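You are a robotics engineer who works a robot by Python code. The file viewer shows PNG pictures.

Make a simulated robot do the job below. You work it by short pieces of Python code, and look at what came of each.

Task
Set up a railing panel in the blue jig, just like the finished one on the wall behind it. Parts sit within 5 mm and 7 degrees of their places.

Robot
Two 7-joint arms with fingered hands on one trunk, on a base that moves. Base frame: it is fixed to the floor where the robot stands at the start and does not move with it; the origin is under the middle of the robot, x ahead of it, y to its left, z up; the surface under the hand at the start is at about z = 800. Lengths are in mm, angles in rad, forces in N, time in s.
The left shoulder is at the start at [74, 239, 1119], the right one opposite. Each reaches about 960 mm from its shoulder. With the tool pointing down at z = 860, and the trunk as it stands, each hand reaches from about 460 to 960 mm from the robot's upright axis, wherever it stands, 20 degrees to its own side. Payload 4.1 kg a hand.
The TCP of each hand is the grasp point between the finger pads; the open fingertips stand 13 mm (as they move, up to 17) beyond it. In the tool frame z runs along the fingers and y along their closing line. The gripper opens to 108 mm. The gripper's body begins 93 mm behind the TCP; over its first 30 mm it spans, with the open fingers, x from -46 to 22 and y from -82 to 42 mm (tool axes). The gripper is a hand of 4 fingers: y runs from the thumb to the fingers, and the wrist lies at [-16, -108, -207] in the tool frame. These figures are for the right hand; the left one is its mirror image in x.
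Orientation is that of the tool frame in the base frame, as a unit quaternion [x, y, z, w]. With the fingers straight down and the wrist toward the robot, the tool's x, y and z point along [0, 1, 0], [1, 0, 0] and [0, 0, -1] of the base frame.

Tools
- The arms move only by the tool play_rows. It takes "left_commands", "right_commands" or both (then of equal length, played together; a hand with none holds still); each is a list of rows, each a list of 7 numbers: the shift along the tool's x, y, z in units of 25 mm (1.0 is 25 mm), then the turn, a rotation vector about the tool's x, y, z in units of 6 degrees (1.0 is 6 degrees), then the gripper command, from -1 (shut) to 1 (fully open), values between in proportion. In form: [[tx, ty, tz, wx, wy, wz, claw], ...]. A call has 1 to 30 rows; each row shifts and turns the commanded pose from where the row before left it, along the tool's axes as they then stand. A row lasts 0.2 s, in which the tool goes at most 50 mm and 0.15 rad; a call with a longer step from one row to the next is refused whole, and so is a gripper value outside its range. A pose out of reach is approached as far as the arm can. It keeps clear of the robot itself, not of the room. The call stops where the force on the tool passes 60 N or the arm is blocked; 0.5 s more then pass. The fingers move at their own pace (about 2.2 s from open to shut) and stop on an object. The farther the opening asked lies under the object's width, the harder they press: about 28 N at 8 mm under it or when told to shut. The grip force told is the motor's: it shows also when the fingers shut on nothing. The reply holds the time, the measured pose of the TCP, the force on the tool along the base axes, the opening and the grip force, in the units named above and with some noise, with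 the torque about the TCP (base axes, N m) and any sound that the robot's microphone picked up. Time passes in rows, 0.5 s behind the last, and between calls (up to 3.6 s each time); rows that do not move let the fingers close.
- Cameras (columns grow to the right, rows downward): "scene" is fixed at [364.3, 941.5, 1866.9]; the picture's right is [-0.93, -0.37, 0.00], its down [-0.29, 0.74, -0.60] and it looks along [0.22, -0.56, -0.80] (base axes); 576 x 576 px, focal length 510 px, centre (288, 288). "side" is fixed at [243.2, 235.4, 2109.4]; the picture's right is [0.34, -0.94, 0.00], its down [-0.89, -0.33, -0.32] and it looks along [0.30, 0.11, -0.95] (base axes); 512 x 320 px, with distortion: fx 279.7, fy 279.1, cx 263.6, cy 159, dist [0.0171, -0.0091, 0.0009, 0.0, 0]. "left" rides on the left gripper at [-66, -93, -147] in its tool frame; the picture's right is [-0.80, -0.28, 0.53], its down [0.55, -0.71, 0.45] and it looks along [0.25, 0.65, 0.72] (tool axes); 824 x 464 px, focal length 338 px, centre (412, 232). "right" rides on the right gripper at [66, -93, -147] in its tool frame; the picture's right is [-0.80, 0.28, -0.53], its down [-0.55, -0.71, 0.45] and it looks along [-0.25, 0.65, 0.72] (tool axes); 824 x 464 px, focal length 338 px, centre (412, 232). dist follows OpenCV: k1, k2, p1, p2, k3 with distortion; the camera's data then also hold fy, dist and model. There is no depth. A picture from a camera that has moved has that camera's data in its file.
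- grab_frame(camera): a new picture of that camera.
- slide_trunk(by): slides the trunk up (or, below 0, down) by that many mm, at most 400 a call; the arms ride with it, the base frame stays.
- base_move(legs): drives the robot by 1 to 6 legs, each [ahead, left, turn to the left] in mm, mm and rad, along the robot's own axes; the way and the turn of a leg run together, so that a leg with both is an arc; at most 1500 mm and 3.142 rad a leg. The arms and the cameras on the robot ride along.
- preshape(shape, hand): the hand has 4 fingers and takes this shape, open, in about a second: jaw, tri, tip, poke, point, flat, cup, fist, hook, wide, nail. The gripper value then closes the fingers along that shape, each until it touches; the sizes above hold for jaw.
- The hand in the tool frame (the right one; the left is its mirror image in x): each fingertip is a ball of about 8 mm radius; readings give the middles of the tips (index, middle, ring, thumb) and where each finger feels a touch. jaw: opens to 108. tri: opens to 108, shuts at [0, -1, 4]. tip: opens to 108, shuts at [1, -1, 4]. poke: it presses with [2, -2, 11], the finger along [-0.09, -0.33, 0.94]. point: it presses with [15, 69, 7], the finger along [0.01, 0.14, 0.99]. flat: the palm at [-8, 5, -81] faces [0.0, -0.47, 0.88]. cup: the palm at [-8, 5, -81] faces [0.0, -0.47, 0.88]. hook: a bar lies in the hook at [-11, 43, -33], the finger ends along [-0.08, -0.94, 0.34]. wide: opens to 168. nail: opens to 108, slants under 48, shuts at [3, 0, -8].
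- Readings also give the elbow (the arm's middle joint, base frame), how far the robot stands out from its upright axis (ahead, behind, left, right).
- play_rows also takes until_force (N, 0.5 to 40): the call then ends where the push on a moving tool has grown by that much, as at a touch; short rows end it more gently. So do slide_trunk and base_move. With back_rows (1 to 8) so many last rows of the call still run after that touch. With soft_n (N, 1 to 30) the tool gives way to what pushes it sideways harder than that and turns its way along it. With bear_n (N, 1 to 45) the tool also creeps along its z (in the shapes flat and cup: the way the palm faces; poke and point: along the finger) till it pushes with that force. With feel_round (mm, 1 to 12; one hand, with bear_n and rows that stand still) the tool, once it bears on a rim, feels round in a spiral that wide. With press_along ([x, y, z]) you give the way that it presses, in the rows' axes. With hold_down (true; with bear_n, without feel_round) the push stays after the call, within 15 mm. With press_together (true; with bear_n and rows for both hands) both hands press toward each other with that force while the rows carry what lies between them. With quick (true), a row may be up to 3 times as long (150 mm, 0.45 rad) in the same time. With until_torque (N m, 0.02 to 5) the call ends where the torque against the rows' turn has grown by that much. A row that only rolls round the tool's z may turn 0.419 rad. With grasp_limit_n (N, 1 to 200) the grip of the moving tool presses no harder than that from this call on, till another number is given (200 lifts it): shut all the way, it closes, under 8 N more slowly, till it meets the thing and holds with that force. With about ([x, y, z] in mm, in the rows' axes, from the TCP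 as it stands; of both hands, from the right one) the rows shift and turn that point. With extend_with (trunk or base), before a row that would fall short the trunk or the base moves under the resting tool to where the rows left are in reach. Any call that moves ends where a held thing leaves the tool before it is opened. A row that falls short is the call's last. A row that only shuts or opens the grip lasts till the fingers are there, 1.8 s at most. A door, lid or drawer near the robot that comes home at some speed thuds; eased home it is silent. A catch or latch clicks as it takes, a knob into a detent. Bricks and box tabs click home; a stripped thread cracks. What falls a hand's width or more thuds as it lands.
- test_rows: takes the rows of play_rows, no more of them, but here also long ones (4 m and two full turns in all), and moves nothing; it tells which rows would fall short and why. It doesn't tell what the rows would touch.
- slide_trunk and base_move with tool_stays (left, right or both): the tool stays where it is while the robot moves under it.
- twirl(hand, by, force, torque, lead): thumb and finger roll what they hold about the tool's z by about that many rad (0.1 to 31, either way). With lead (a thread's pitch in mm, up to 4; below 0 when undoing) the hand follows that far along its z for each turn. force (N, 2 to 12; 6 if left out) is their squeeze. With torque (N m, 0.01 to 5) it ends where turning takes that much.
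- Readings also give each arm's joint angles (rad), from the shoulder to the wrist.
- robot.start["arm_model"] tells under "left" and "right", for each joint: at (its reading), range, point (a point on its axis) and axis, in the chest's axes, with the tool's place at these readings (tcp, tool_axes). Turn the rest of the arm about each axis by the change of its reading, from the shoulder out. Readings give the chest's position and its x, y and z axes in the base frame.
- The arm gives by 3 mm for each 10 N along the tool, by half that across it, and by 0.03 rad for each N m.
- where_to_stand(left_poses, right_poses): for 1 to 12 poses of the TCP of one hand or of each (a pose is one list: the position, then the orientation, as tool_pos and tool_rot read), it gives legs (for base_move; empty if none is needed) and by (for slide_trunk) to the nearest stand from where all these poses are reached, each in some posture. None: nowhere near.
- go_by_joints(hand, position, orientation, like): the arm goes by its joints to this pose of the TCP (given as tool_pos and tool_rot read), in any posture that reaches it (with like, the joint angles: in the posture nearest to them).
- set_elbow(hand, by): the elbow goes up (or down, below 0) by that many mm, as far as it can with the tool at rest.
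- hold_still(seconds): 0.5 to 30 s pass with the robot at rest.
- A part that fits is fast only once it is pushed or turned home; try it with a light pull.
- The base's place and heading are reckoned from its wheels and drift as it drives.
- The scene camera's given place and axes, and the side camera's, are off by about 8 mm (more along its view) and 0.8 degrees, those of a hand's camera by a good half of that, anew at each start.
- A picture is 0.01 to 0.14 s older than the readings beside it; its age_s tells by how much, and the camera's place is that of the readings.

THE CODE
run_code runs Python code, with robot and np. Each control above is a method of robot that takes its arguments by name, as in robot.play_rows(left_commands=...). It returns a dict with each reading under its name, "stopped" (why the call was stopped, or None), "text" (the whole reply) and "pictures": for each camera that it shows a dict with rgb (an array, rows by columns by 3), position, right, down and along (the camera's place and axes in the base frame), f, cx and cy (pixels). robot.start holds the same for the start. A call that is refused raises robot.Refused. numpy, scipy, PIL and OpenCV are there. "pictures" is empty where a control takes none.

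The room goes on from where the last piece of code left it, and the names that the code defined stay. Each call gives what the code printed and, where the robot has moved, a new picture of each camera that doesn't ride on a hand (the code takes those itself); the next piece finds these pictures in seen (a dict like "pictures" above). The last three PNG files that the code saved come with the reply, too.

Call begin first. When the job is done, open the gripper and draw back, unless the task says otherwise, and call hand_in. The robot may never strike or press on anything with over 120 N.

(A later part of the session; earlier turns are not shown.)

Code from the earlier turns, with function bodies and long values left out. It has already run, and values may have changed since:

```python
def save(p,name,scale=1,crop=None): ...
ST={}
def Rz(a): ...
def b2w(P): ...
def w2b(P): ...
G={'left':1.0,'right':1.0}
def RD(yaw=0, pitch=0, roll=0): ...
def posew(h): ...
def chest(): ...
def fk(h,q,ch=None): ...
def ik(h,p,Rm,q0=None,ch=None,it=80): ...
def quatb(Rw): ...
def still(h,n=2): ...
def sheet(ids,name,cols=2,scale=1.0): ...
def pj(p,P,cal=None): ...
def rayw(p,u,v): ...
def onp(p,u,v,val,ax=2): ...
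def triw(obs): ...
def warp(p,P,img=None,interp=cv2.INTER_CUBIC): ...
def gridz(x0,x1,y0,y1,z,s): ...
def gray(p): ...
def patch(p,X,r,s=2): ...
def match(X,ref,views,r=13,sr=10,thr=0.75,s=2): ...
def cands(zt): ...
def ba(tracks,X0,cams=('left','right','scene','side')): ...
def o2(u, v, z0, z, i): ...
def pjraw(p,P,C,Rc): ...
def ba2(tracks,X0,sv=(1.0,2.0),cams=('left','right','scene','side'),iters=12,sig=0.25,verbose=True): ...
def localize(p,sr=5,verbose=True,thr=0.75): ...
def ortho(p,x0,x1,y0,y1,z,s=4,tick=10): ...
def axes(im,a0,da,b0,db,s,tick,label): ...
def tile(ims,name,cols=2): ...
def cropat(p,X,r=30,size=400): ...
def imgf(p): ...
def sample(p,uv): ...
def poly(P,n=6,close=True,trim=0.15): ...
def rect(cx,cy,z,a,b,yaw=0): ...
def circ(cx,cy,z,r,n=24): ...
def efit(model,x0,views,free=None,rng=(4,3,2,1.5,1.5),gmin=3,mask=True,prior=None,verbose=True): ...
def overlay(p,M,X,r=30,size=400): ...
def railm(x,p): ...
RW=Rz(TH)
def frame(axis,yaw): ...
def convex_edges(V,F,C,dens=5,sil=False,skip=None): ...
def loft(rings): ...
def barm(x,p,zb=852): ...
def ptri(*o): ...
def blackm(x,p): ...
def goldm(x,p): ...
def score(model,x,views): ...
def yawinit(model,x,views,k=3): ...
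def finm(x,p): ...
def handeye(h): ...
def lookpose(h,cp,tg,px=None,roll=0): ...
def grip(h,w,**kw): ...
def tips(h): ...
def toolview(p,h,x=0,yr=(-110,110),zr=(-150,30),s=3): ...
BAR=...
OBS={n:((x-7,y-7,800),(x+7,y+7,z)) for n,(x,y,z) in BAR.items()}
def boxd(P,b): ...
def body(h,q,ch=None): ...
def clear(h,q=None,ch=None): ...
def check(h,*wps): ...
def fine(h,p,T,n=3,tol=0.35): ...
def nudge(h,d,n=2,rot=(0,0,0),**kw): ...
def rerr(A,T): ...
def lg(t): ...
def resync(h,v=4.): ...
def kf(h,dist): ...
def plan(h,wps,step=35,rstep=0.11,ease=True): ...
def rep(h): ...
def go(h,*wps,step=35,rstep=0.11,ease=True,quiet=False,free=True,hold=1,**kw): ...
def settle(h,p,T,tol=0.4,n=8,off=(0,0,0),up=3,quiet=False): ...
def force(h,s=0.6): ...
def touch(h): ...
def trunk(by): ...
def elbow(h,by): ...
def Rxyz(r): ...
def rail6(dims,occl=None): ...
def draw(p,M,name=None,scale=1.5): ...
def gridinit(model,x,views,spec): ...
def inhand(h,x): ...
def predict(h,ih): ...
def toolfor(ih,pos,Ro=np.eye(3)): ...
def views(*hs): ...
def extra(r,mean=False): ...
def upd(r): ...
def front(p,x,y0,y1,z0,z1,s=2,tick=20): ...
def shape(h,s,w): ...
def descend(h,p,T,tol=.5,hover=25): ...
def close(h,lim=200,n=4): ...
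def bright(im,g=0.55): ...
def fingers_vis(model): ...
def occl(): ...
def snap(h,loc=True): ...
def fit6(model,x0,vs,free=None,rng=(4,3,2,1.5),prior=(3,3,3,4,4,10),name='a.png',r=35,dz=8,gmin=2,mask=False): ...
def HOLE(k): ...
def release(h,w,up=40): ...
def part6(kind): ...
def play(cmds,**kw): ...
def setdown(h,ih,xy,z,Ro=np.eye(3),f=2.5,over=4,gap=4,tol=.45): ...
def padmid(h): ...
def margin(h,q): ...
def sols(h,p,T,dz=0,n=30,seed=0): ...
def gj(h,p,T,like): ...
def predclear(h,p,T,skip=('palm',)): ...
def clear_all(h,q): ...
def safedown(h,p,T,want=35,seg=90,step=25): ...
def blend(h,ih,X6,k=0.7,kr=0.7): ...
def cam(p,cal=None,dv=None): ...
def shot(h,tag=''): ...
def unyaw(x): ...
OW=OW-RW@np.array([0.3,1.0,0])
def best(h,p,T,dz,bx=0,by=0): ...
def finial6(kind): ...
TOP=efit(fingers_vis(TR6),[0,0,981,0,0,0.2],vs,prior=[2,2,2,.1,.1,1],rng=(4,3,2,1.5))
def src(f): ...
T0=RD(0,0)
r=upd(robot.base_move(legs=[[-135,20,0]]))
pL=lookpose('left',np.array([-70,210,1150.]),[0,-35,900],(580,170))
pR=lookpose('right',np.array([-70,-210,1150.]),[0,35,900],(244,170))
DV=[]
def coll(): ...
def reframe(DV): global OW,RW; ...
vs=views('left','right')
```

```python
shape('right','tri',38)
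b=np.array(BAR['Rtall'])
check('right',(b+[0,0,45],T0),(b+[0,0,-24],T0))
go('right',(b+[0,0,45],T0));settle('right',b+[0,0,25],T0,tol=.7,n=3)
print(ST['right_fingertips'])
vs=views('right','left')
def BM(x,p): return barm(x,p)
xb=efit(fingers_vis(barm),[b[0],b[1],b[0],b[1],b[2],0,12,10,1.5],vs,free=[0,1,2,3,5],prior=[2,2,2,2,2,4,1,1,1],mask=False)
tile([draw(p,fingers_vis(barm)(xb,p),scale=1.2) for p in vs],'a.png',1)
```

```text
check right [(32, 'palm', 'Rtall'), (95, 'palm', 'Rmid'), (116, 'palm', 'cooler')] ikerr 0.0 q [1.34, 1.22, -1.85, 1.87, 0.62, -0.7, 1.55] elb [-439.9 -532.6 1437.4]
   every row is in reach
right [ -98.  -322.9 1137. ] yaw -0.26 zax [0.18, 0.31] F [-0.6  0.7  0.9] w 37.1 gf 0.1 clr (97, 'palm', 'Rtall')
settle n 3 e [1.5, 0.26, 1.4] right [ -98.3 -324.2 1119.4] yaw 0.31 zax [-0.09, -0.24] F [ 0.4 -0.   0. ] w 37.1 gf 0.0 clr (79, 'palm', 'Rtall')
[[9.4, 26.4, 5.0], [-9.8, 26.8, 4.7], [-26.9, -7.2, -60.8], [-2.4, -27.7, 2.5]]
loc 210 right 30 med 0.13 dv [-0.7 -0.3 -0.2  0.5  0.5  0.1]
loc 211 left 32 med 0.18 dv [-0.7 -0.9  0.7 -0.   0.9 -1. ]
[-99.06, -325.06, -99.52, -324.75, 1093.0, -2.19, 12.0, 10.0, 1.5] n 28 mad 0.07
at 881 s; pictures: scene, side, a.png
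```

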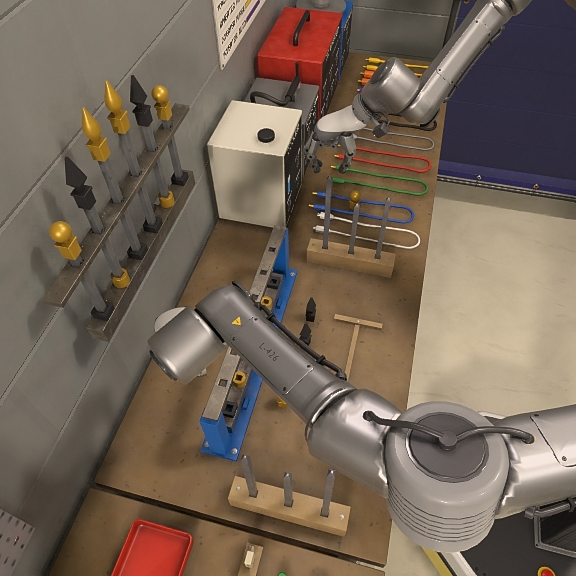

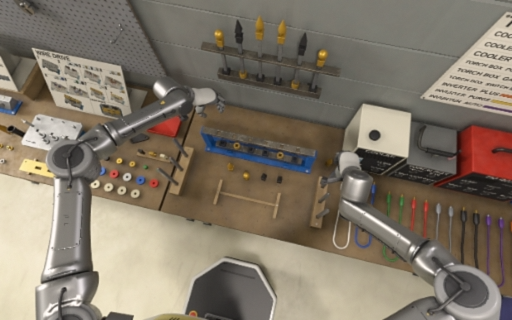

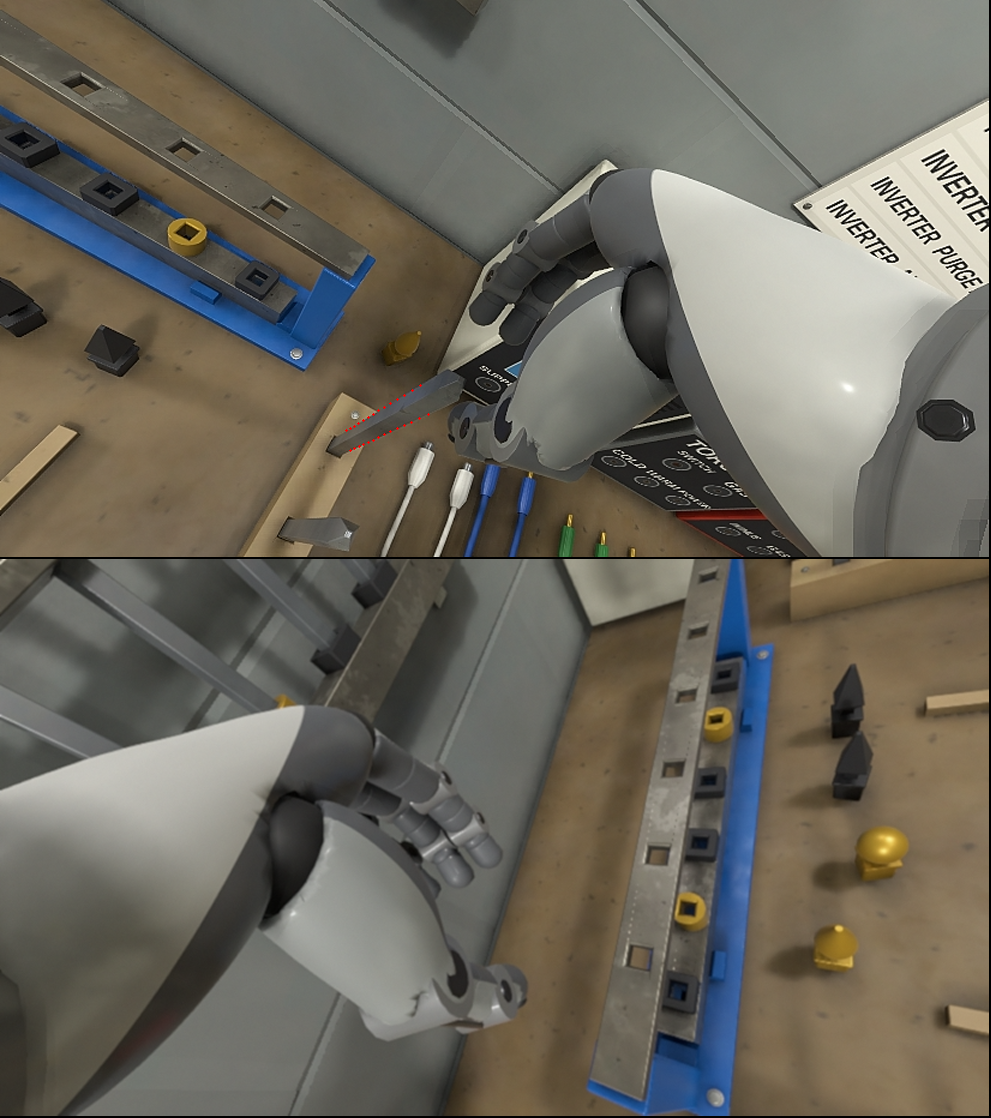

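```python
descend('right',b+[0.5,0,-24],T0,hover=30)
close('right',20)
print(force('right'))
p=snap('right');save(p,'a.png',2,(250,150,560,464))
```

```text
settle n 6 e [-0.89, -0.43, -0.8] right [-100.2 -324.9 1068.2] yaw 0.22 zax [-0.24, 0.09] F [ 0.7 -0.1  0. ] w 37.1 gf 0.1 clr (34, 'palm', 'Rtall')
right [ -99.8 -324.4 1068.3] yaw 0.22 zax [-0.15, 0.17] F [0.6 2.9 0.2] w 2.5 gf 20.2 clr (35, 'palm', 'Rtall')
  tips [[8.9, 0.9, 2.0], [-9.5, 11.1, 5.3], [-26.6, -4.8, -71.3], [0.9, -9.9, 1.2]] touch [[3.4, 0.0, 3.1], [-9.0, 5.6, 5.5], None, [-0.3, -4.0, 2.1]]
(array([-0.6,  0.9, -0.2]), array([-0. , -0.1,  0. ]))
loc 212 right 23 med 0.15 dv [ 0.4 -0.4  1.1  1.1 -1.6  1.2]
at 896 s; pictures: scene, side, a.png
```

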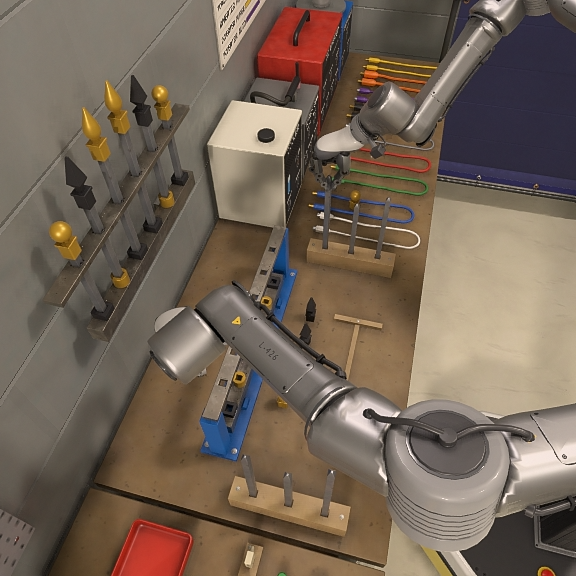

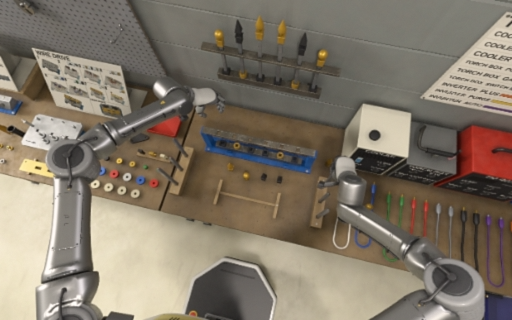

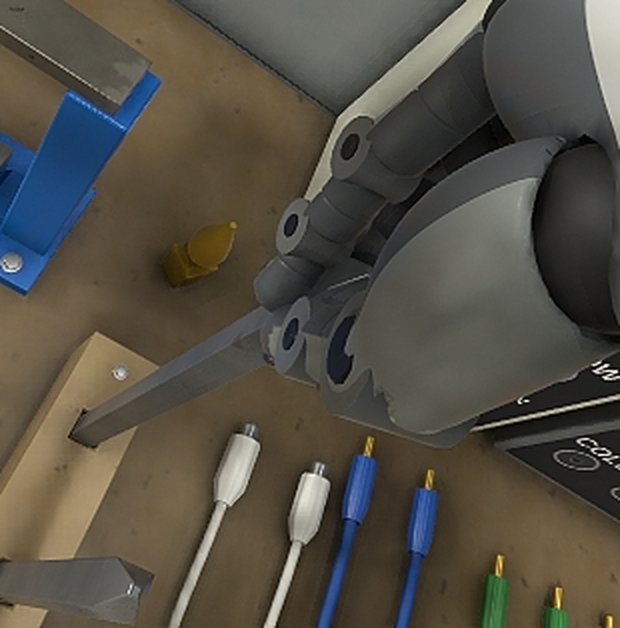

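```python
release('right',38,up=50)
shape('right','tip',36);print(ST['right_fingertips'])
vs=views('right')
xb=efit(fingers_vis(barm),[b[0],b[1],b[0],b[1],b[2],0,12,10,1.5],vs,free=[0,1,2,3,5],prior=[1,1,4,4,2,4,1,1,1],mask=False)
tile([overlay(p,barm(xb,p),b+[0,0,-60],80,600) for p in vs],'a.png',1)
```

```text
[[0.7, 25.1, 3.8], [-10.3, -3.3, -50.4], [-26.7, -7.8, -60.1], [-2.4, -27.9, 3.1]]
loc 213 right 30 med 0.15 dv [ 0.2 -1.2  0.8 -0.4 -1.4  0.6]
[-99.48, -324.62, -98.6, -325.27, 1093.0, -5.89, 12.0, 10.0, 1.5] n 37 mad 0.06
at 904 s; pictures: scene, side, a.png
```

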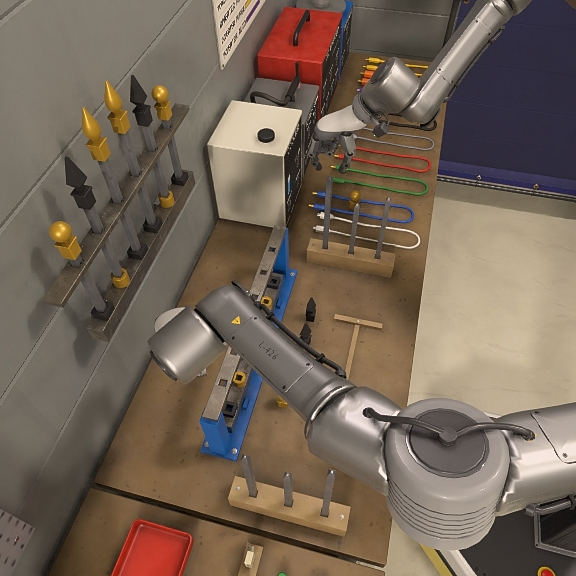

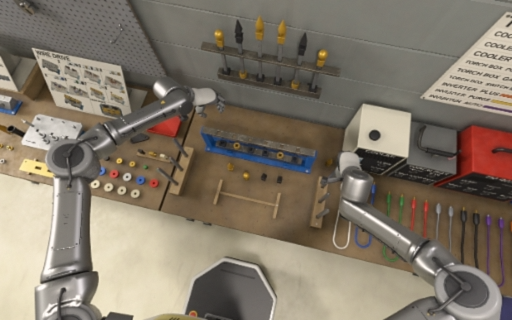

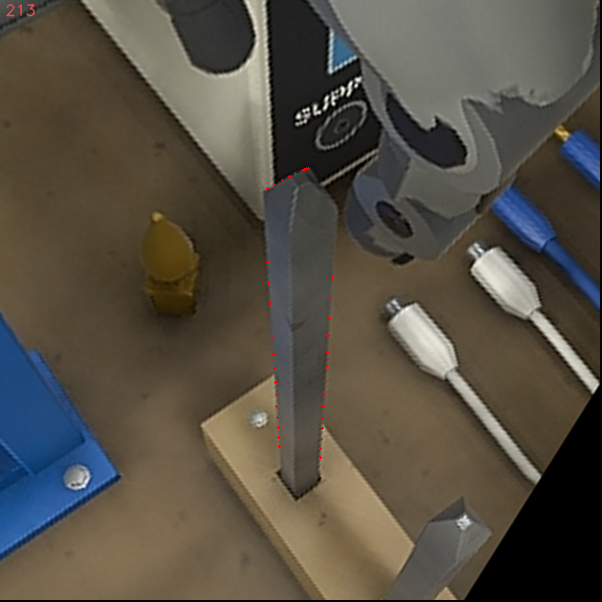

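```python
descend('right',np.array([-99.3+1.0,-324.7-0.3,1093-20]),T0,hover=30)
close('right',20)
print(force('right'))
p=snap('right');save(p,'a.png',2,(250,150,560,464))
```

```text
settle n 3 e [-0.15, 0.38, 0.4] right [ -98.4 -324.6 1073.4] yaw 0.06 zax [0.16, -0.01] F [0.4 0.1 0.4] w 35.1 gf 0.0 clr (38, 'palm', 'Rtall')
right [ -98.6 -324.8 1073. ] yaw 0.06 zax [0.16, -0.01] F [-0.1  0.  -0.1] w 7.9 gf 19.4 clr (37, 'palm', 'Rtall')
  tips [[0.8, 12.9, 4.8], [-9.3, -2.7, -63.0], [-26.4, -4.4, -71.2], [0.5, -8.2, 3.2]] touch [[0.7, 7.6, 4.7], None, None, [0.8, -4.4, 3.3]]
(array([0., 0., 0.]), array([0., 0., 0.]))
loc 214 right 24 med 0.15 dv [ 0.4 -0.4  1.   0.1 -0.9  1. ]
at 915 s; pictures: scene, side, a.png
```

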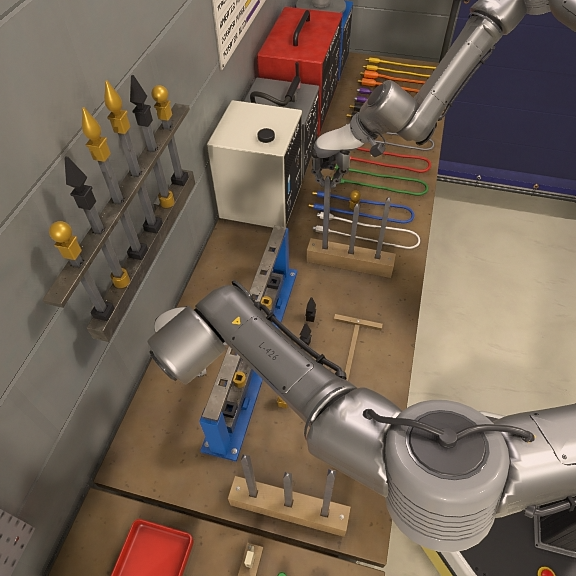

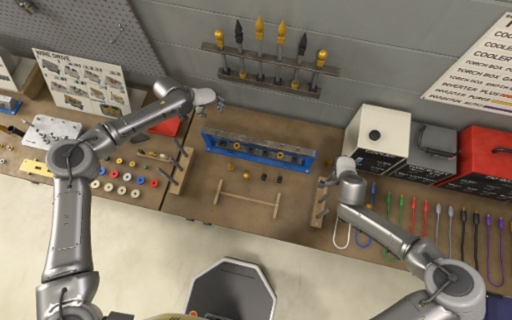

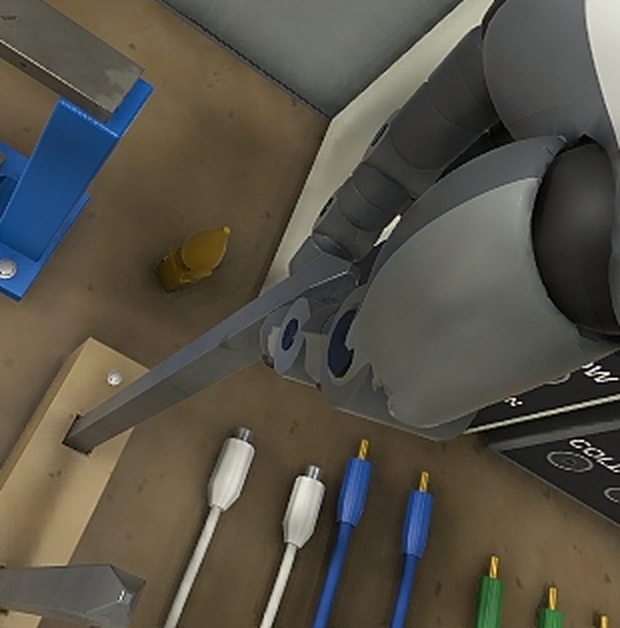

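```python
p0=posew('right')[0].copy();resync('right',.5)
go('right',(p0+[-1.5,0,15],T0),step=3);print(force('right'),ST['right_touch'])
go('right',(p0+[-1.5,0,55],T0),step=6);print(force('right'),ST['right_touch'])
p=snap('right');save(p,'a.png',2,(250,150,560,464))
```

```text
right [ -99.7 -324.1 1088.6] yaw -0.10 zax [-0.33, -0.14] F [ 0.5  0.8 -2.9] w 7.9 gf 19.8 clr (53, 'palm', 'Rtall')
(array([-0.1,  0. , -3.3]), array([-0., -0., -0.])) [[1.2, 7.8, 4.0], None, None, [0.9, -4.5, 2.4]]
right [ -99.  -325.7 1129.8] yaw -0.10 zax [-0.41, -0.06] F [ 0.1 -0.2 -3.5] w 7.9 gf 19.7 clr (90, 'palm', 'Rtall')
(array([ 0.1,  0.3, -3.2]), array([-0., -0., -0.])) [[0.9, 8.1, 4.0], None, None, [1.2, -3.2, 3.6]]
loc 215 right 34 med 0.16 dv [-0.8 -0.1 -0.2  0.1  0.6  1.2]
at 921 s; pictures: scene, side, a.png
```

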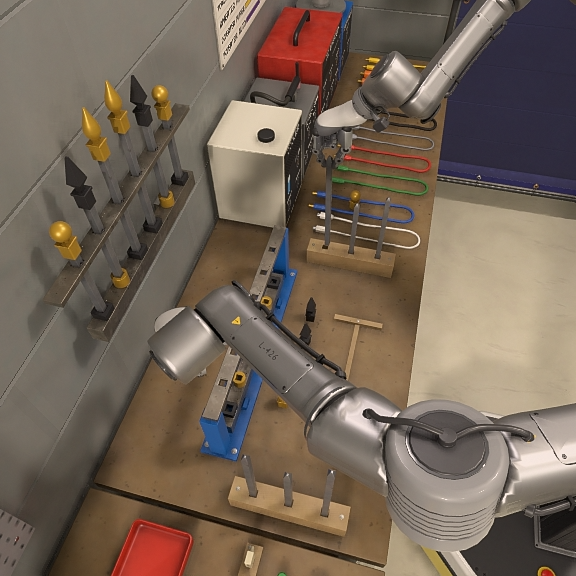

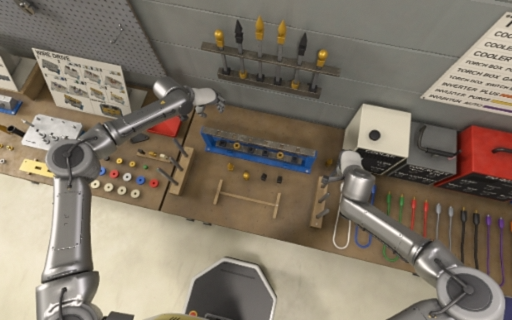

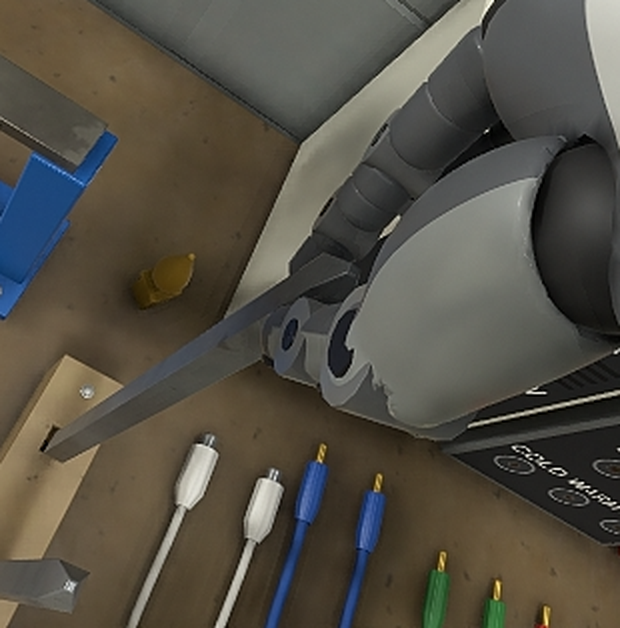

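```python
OBS.pop('Rtall')
pL=lookpose('left',np.array([-75,225,1150.]),[0,-35,960],(580,200))
check('left',pL)
check('right',([-100,-325,1275],T0),([-2,-35.5,1275],T0))
go('left',pL)
go('right',([-100,-325,1275],T0),step=20)
go('right',([-2,-35.5,1275],T0),step=20)
still('right',4)
vs=views('right','left');save(vs[0],'a.png',1.5);save(vs[1],'b.png',1.5)
```

```text
look yaw,pitch [-61.3  22.5] tcp [  51.1  132.1 1054.6]
check left [(91, 'palm', 'model'), (99, 'palm', 'toprail'), (126, 'wrist', 'model')] ikerr 0.0 q [1.1, 0.59, -0.93, 0.87, 2.06, -0.78, -1.08] elb [-347.3  358.  1291.1]
   every row is in reach
check right [(132, 'palm', 'model'), (171, 'palm', 'cooler'), (186, 'cam', 'leftcam'), (186, 'palm', 'Rmid')] ikerr 0.0 q [1.75, 0.66, -1.63, 1.52, 1.21, -1.11, 1.38] elb [-322.4 -319.6 1517.4]
   every row is in reach
left [  50.7  132.1 1056.6] yaw -61.87 zax [10.52, -19.17] F [-0.4  0.3  0. ] w 48.5 gf 0.2 clr (94, 'palm', 'model')
right [ -99.  -324.4 1273.1] yaw -0.02 zax [-0.15, 0.17] F [-0.4  0.1 -3.3] w 7.4 gf 19.8 clr (245, 'palm', 'model')
right [  -0.3  -35.7 1274.2] yaw 0.06 zax [-0.08, 0.09] F [ 1.  -0.8 -2.5] w 7.1 gf 20.0 clr (136, 'palm', 'model')
loc 216 right 26 med 0.11 dv [-0.3 -1.   0.6 -1.3  0.9 -1.5]
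loc 217 left 16 med 0.15 dv [ 0.5 -1.  -0.1 -0.3 -0.5 -1.8]
at 933 s; pictures: scene, side, a.png, b.png
```

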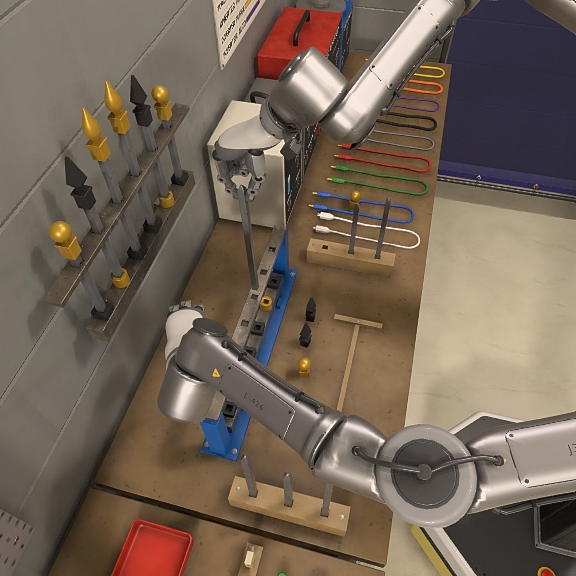

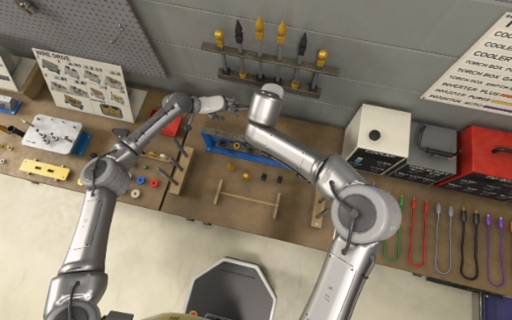

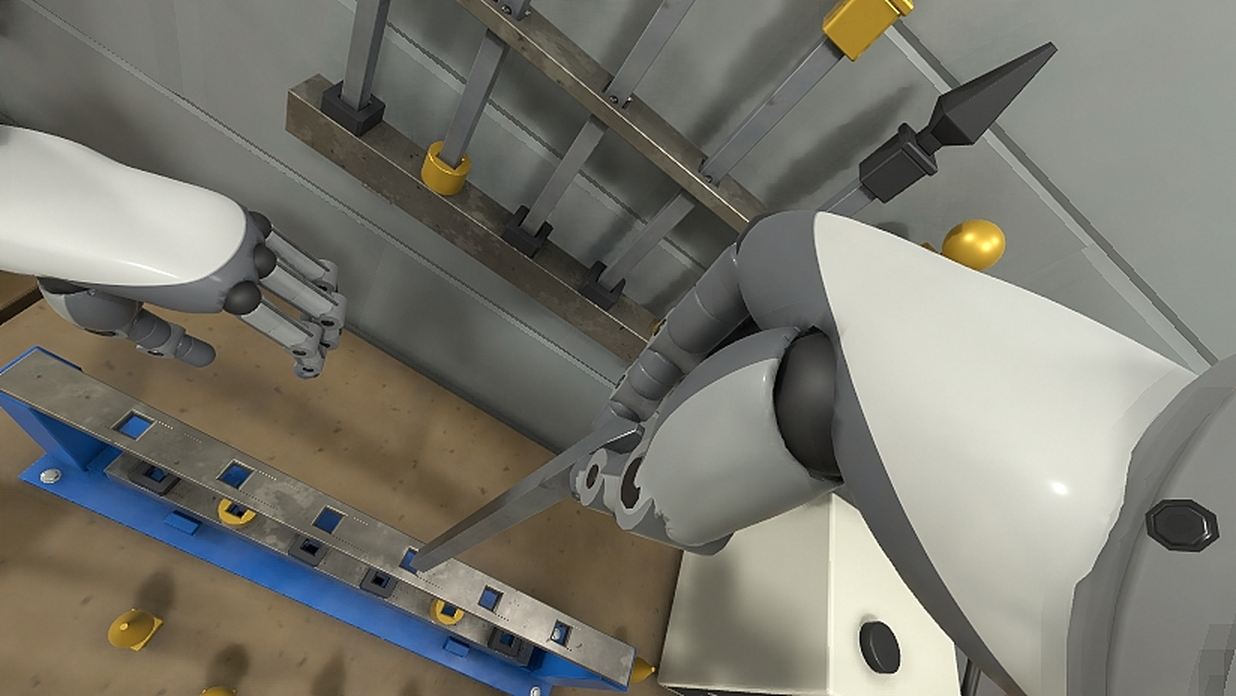

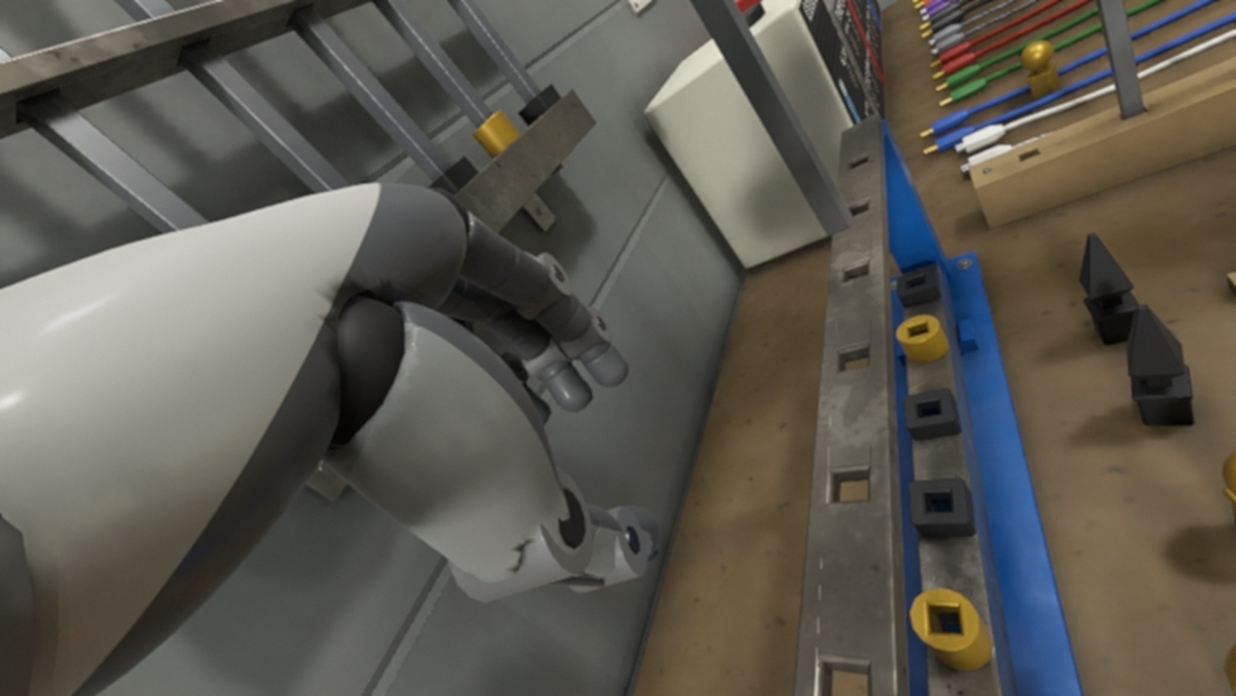

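```python
def barmodel(L,zmin=None):
    def m(x,p):
        LL=x[6] if len(x)>6 else L
        V,F=loft([rect(0,0,0,12,12),rect(0,0,LL-10,12,12),rect(0,0,LL,1.5,1.5)]);V=V@Rxyz(x[3:6]).T+x[:3]
        M=convex_edges(V,F,cam(p)[0],lambda i,j:0 if(i<4 and j==i+4) else(3 if j==i+4 else(3 if j<4 else 0)),sil=True)
        # long edges, dense, over the whole length
        Cl=(cam(p)[0]-x[:3])@Rxyz(x[3:6]);out=[M]
        for i,(sx,sy) in enumerate(((1,1),(-1,1),(-1,-1),(1,-1))):
            n=int(sx*Cl[0]>6)+int(sy*Cl[1]>6);E=poly([V[i],V[i+4]],30,False,trim=.015)
            out.append(np.c_[E,np.full(30,float(n>=1))])
        M=np.vstack(out)
        if zmin is not None:   # hide what the top rail covers
            C=cam(p)[0];P=M[:,:3]
            for z in (981,975,970):
                t=(z-C[2])/(P[:,2]-C[2]);Q=C+(P-C)*t[:,None];M[(t<1)&(t>0)&(abs(Q[:,0]+1)<19),6]=0
            M[P[:,2]<zmin,6]=0
        return M
    return m
def fitbar(h,L,vs,x0=None,prior=(5,5,3,2,2,6),rng=(6,4,3,2,1.5),zmin=None,name='a.png',free=None):
    if x0 is None:
        p,T=posew(h);x0=np.r_[p+T@[0.8*(1 if h=='right' else -1),2,L-20],0,0,0]
    m=fingers_vis(barmodel(L,zmin));x=efit(m,x0,vs,rng=rng,prior=prior,mask=False,gmin=2,free=free)
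    top=x[:3]+Rxyz(x[3:6])@[0,0,L]
    print('  top',top,'tcp',posew(h)[0])
    if name: tile([bright(overlay(p,m(x,p),X,r,420),.8) for X,r in((x[:3]+[0,0,5],32),(x[:3]+[0,0,L/2],L*.55)) for p in vs],name,len(vs))
    return x
x=fitbar('right',281,vs)
x=fitbar('right',281,vs,x0=np.r_[x,281],prior=(5,5,5,2,2,6,5))
```

```text
[-0.81, -37.91, 1010.2, -0.12, 1.03, -1.7] n 104 mad 0.17
  top [   4.3  -37.4 1291.2] tcp [  -0.1  -35.4 1274.1]
[-5.14, -35.12, 1011.83, -0.07, 1.05, -2.83, 284.87] n 134 mad 0.17
  top [   0.   -34.9 1292.8] tcp [  -0.1  -35.4 1274.1]
at 933 s; pictures: a.png
```

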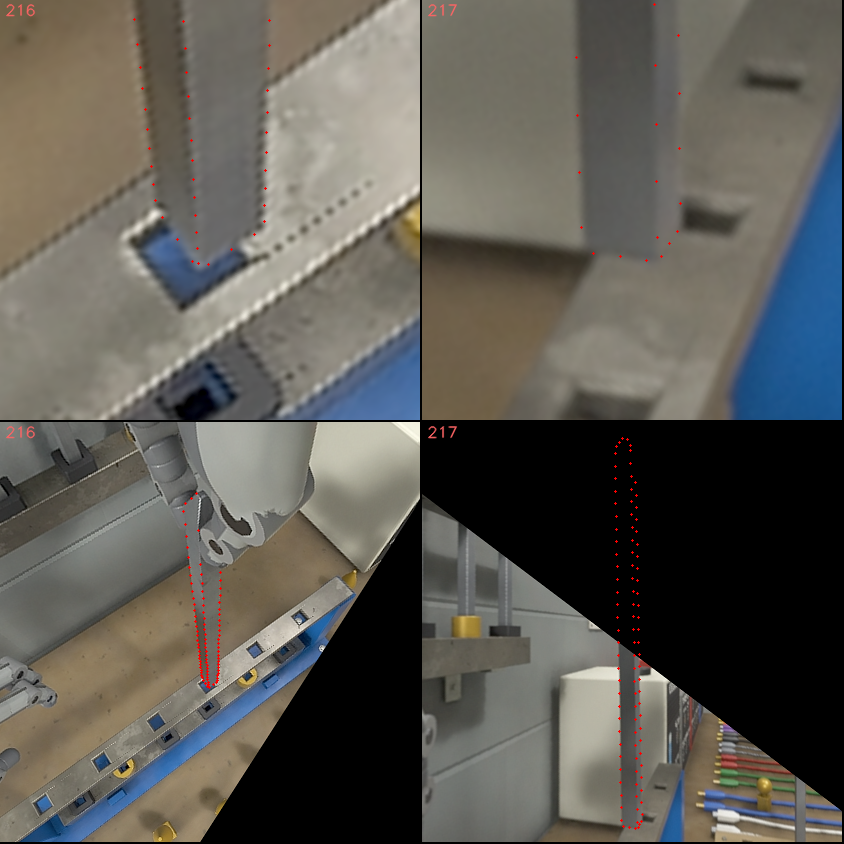

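```python
print(ST['right_fingertips'],ST['right_touch'])
x=fitbar('right',281,vs,x0=x[:6],rng=(3,2,1.5,1.5),name=None)
def TH(k): # top-rail hole
    return TOP[:3]+Rxyz(TOP[3:6])@[0,HOLE(k)[1],0]
print(HOLE(2),TH(2))
ih=inhand('right',x)
tg=np.r_[TH(2)[:2],988]
p,T=toolfor(ih,tg);print(p)
go('right',(p,T),step=8);settle('right',p,T,tol=.6,n=3,up=2);still('right',3)
vs=views('right','left');print(predict('right',ih))
x=fitbar('right',281,vs,x0=predict('right',ih),rng=(4,3,2,1.5,1.5))
```

```text
[[0.8, 12.9, 4.8], [-9.3, -2.7, -63.0], [-26.4, -4.4, -71.2], [1.2, -11.1, 2.1]] [[0.9, 7.5, 3.6], None, None, [0.9, -5.0, 3.0]]
[-5.16, -35.13, 1011.85, -0.09, 1.03, -3.1] n 133 mad 0.12
  top [  -0.1  -34.8 1292.8] tcp [  -0.1  -35.4 1274.1]
[ -0. -35.] [ -1.  -34.5 980.4]
[  -0.6  -35.  1250.3]
right [  -1.4  -35.7 1249.5] yaw 2.82 zax [1.14, 0.12] F [-0.2 -0.3 -3.3] w 7.1 gf 19.9 clr (136, 'palm', 'model')
settle n 3 e [0.69, -0.6, -0.8] right [   0.1  -35.6 1249.5] yaw 3.14 zax [0.81, 0.14] F [ 0.3  0.7 -2.7] w 7.4 gf 20.0 clr (135, 'palm', 'model')
loc 218 right 20 med 0.13 dv [-0.2 -0.3  0.5 -0.5  0.1  0.2]
loc 219 left 17 med 0.16 dv [ 0.3 -0.9  0.  -0.3 -0.7 -1.6]
[ -0.9 -35.3 987.3  -0.1   0.1   0.1]
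[-0.45, -35.06, 990.54, -0.0, 0.44, 1.18] n 139 mad 0.19
  top [   1.7  -35.  1271.5] tcp [   0.1  -35.5 1249.6]
at 940 s; pictures: scene, side, a.png
```

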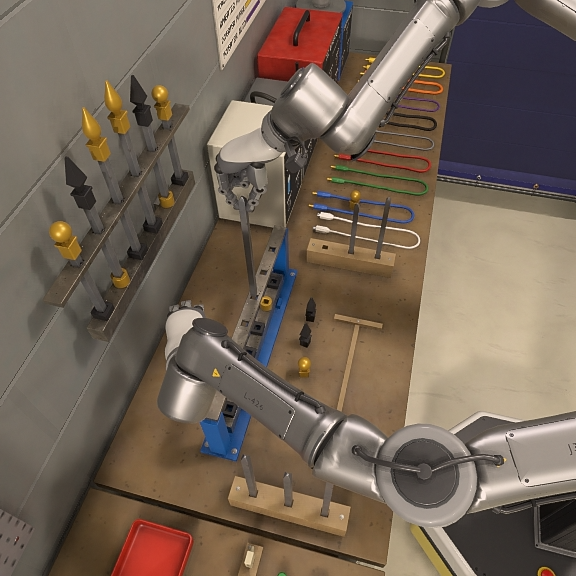

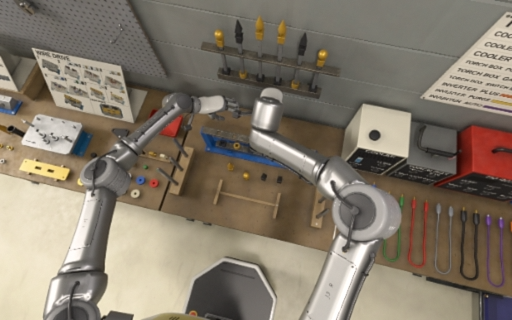

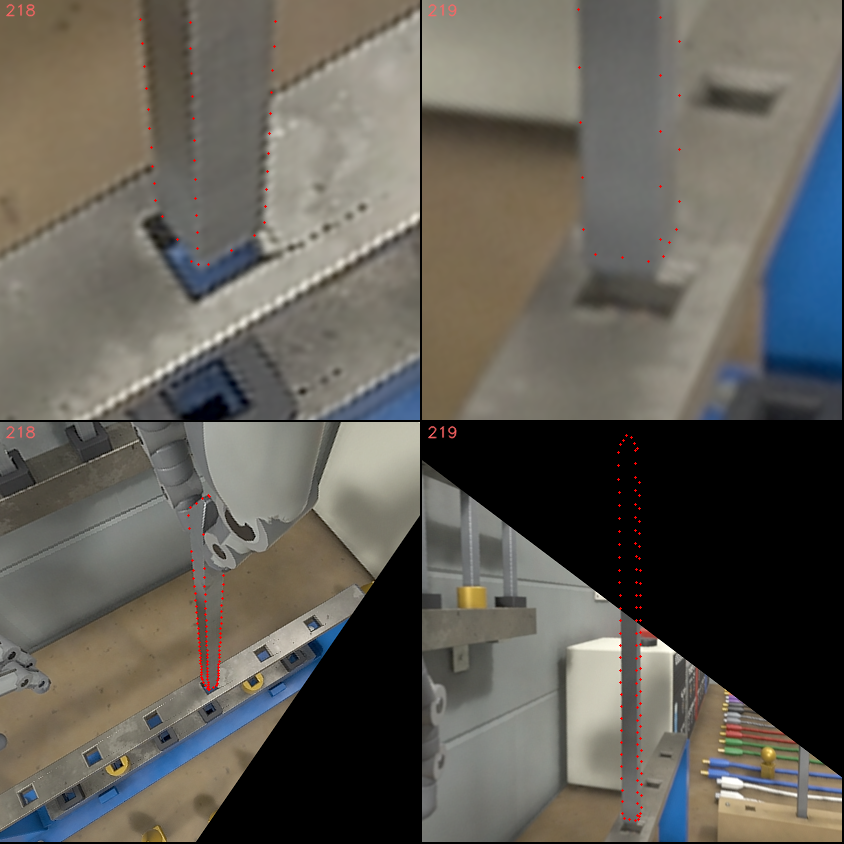

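```python
x[2]=988;ih=inhand('right',x)
p,T=toolfor(ih,np.r_[TH(2)[:2],966]);
r=go('right',(p,T),step=2,ease=False,until_force=3);print(r['stopped'],predict('right',ih),force('right')[0])
if not r['stopped']:
    p,T=toolfor(ih,np.r_[-0.7,-34.5,872]);
    r=go('right',(p,T),step=5,ease=False,until_force=3);print(r['stopped'],predict('right',ih),force('right')[0])
vs=views('right','left')
x=fitbar('right',281,vs,x0=predict('right',ih),rng=(4,3,2,1.5,1.5),zmin=850,prior=(5,5,1,2,2,6))
```

```text
right [  -1.2  -34.9 1226.9] yaw 2.17 zax [1.06, 0.04] F [-0.4 -0.5 -3.6] w 7.4 gf 20.1 clr (137, 'palm', 'model')
None [ -0.6 -34.8 965.3  -0.1   0.2   0.1] [ 0.2  0.  -3.2]
right [  -2.5  -34.  1135.1] yaw 2.17 zax [1.06, 0.04] F [-0.6 -0.3 -3.3] w 7.4 gf 20.3 clr (138, 'palm', 'model')
None [ -1.9 -33.9 873.5  -0.1   0.2   0.1] [ 0.1  0.2 -3.3]
loc 220 right 25 med 0.11 dv [ 0.  -1.2  1.3 -0.9 -0.8 -1.4]
loc 221 left 16 med 0.14 dv [ 0.3 -0.8  0.  -0.4 -0.8 -1.7]
[-2.45, -33.61, 875.72, 0.11, 0.31, 1.3] n 120 mad 0.21
  top [  -0.9  -34.1 1156.7] tcp [  -2.5  -34.1 1135.5]
at 948 s; pictures: scene, side, a.png
```

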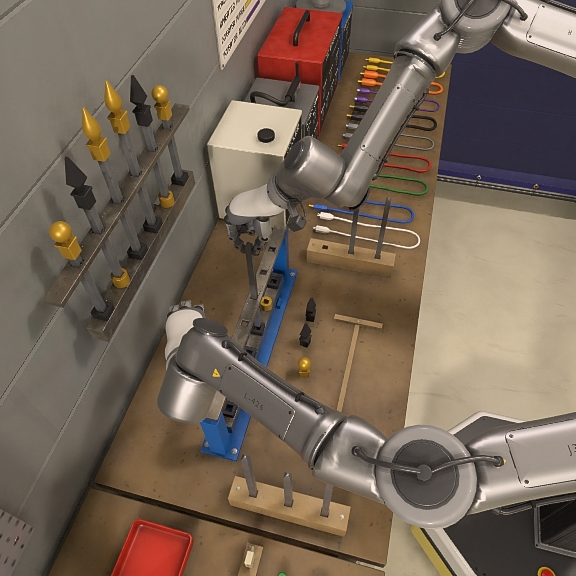

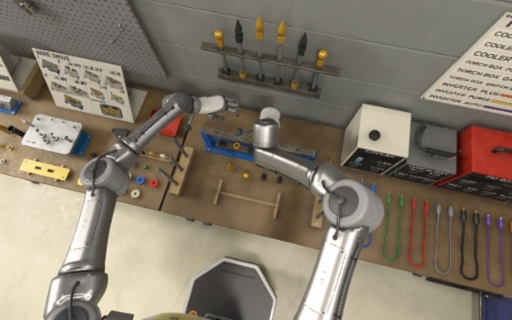

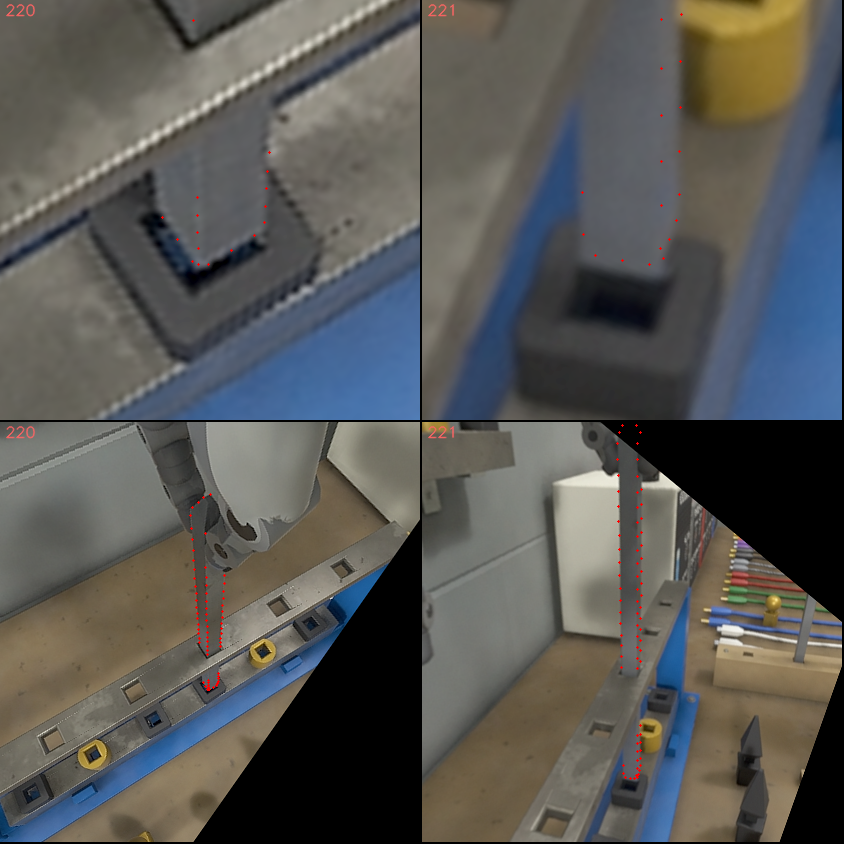

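```python
x[2]=874;ih=inhand('right',x)
def aim(h,ih,pos,tol=.6,n=5):
    p,T=toolfor(ih,pos)
    for i in range(n):
        go(h,(p+[0,0,2+2*np.random.rand()],T),(p,T),quiet=True);e=predict(h,ih)[:2]-np.array(pos[:2])
        if np.linalg.norm(e)<tol: break
    print('aim',i,predict(h,ih))
aim('right',ih,[-0.3,-34.5,866])
p,T=toolfor(ih,np.r_[-0.2,-34.8,806])
r=go('right',(p,T),step=2,ease=False,until_force=3.5);print(r['stopped'],predict('right',ih),force('right')[0])
vs=views('right','left')
tile([cropat(p,[0,-35,z],40,420) for z in(860,980) for p in vs],'a.png',2)
```

```text
aim 4 [  1.1 -36.3 865.5  -0.3  -0.1   0.1]
  >> stopped in row 29 (right hand): the force on the tool changed by as much as was asked; the commanded pose now lies on the row's line, as far along as the tool got
right [  -2.6  -35.3 1074.2] yaw 0.96 zax [1.44, -0.4] F [ 0.2  0.3 -1.3] w 7.4 gf 20.3 clr (138, 'palm', 'model')
stopped in row 29 (right hand): the force on the tool changed by as much as was asked; the commanded pose now lies on the row's line, as far along as the tool got [ -0.8 -36.7 812.7  -0.3  -0.1   0.1] [-0.4 -0.1 -1.9]
loc 222 right 25 med 0.11 dv [-1.8 -0.4  0.5 -0.9  1.6  1.5]
loc 223 left 15 med 0.19 dv [ 0.3 -0.9  0.  -0.4 -0.6 -1.5]
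at 960 s; pictures: scene, side, a.png
```

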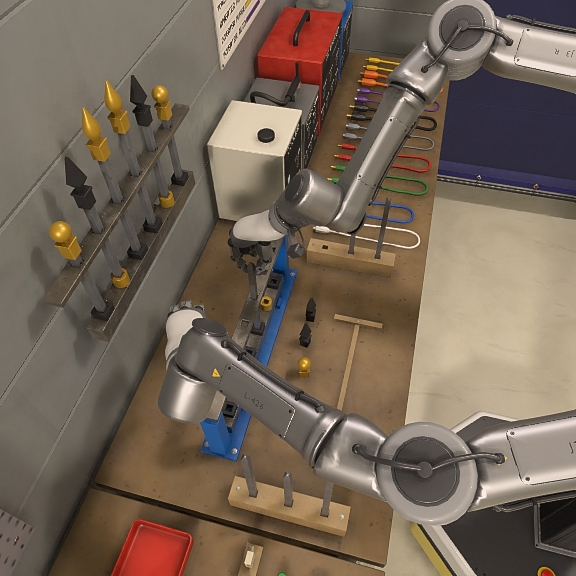

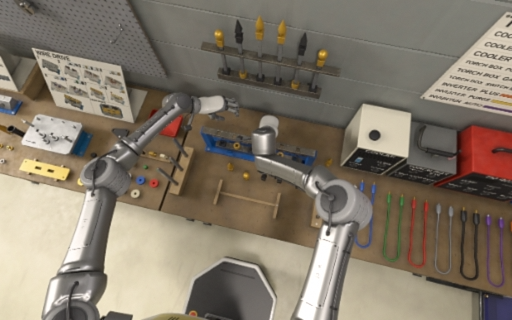

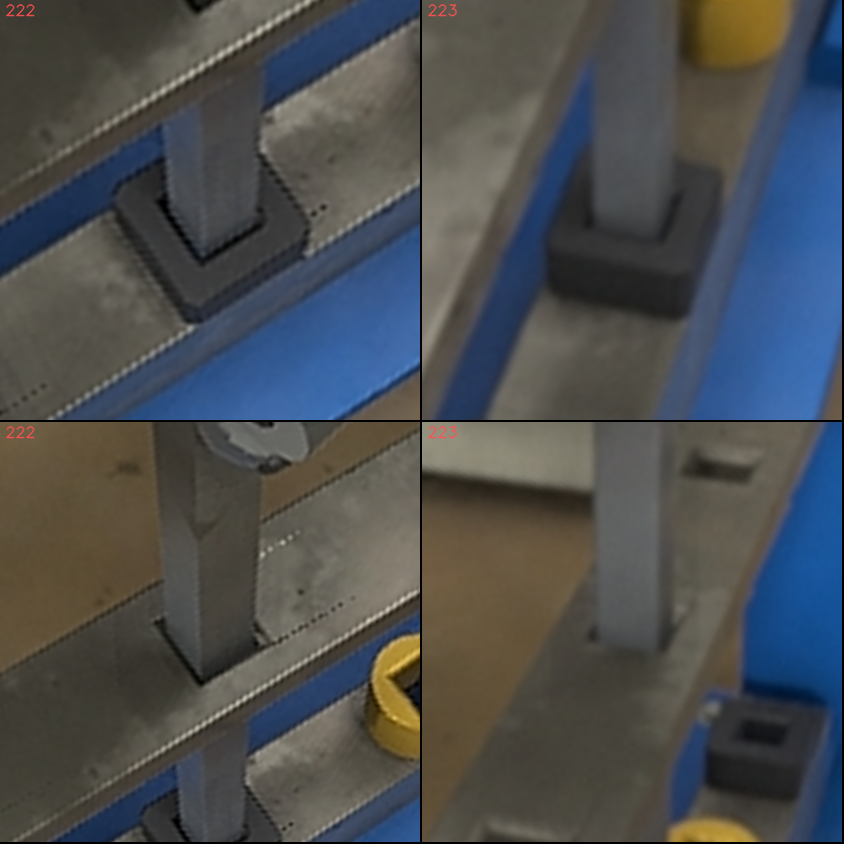

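```python
release('right',36,up=60)
TIPZ={'tall':1093,'mid':1058.2,'short':1023.3}
def placed(k,z): OBS['bar%d'%k]=((-7,HOLE(k)[1]-7,800),(7,HOLE(k)[1]+7,z))
placed(2,1093)
# left hand first out of the way
go('left',([30,190,1150],RD(-40,10)),quiet=True)
pR=lookpose('right',np.array([-85,-245,1160.]),[0,35,965],(244,200))
check('right',([0,-140,1150],RD(30,5)),pR)
shape('left','tip',36);print(ST['left_fingertips'])
b=np.array(BAR['Ltall'])
check('left',([-120,280,1170],RD(-10,0)),(b+[0,0,60],T0),(b+[0,0,-20],T0),(b+[0,0,40],T0),([-120,200,1275],T0))
```

```text
look yaw,pitch [60.8 24.8] tcp [  41.1 -149.9 1060. ]
check right [(76, 'fore', 'cooler'), (76, 'wrist', 'cooler'), (104, 'palm', 'bar2'), (112, 'palm', 'model')] ikerr 0.0 q [1.42, 0.65, -2.25, 0.94, 0.89, 0.69, 0.91] elb [-326.5 -364.2 1377.2]
   every row is in reach
[[0.2, 25.9, 3.4], [10.1, -4.0, -50.6], [26.8, -7.5, -60.0], [1.6, -25.4, 3.3]]
check left [(35, 'palm', 'Ltall'), (101, 'wrist', 'Ltall'), (120, 'cam', 'rightcam'), (127, 'palm', 'rightcam')] ikerr 0.0 q [1.49, 1.19, -1.38, 2.11, 1.06, -1.24, 1.37] elb [-421.6  499.7 1487.4]
   every row is in reach
at 971 s; pictures: scene, side
```

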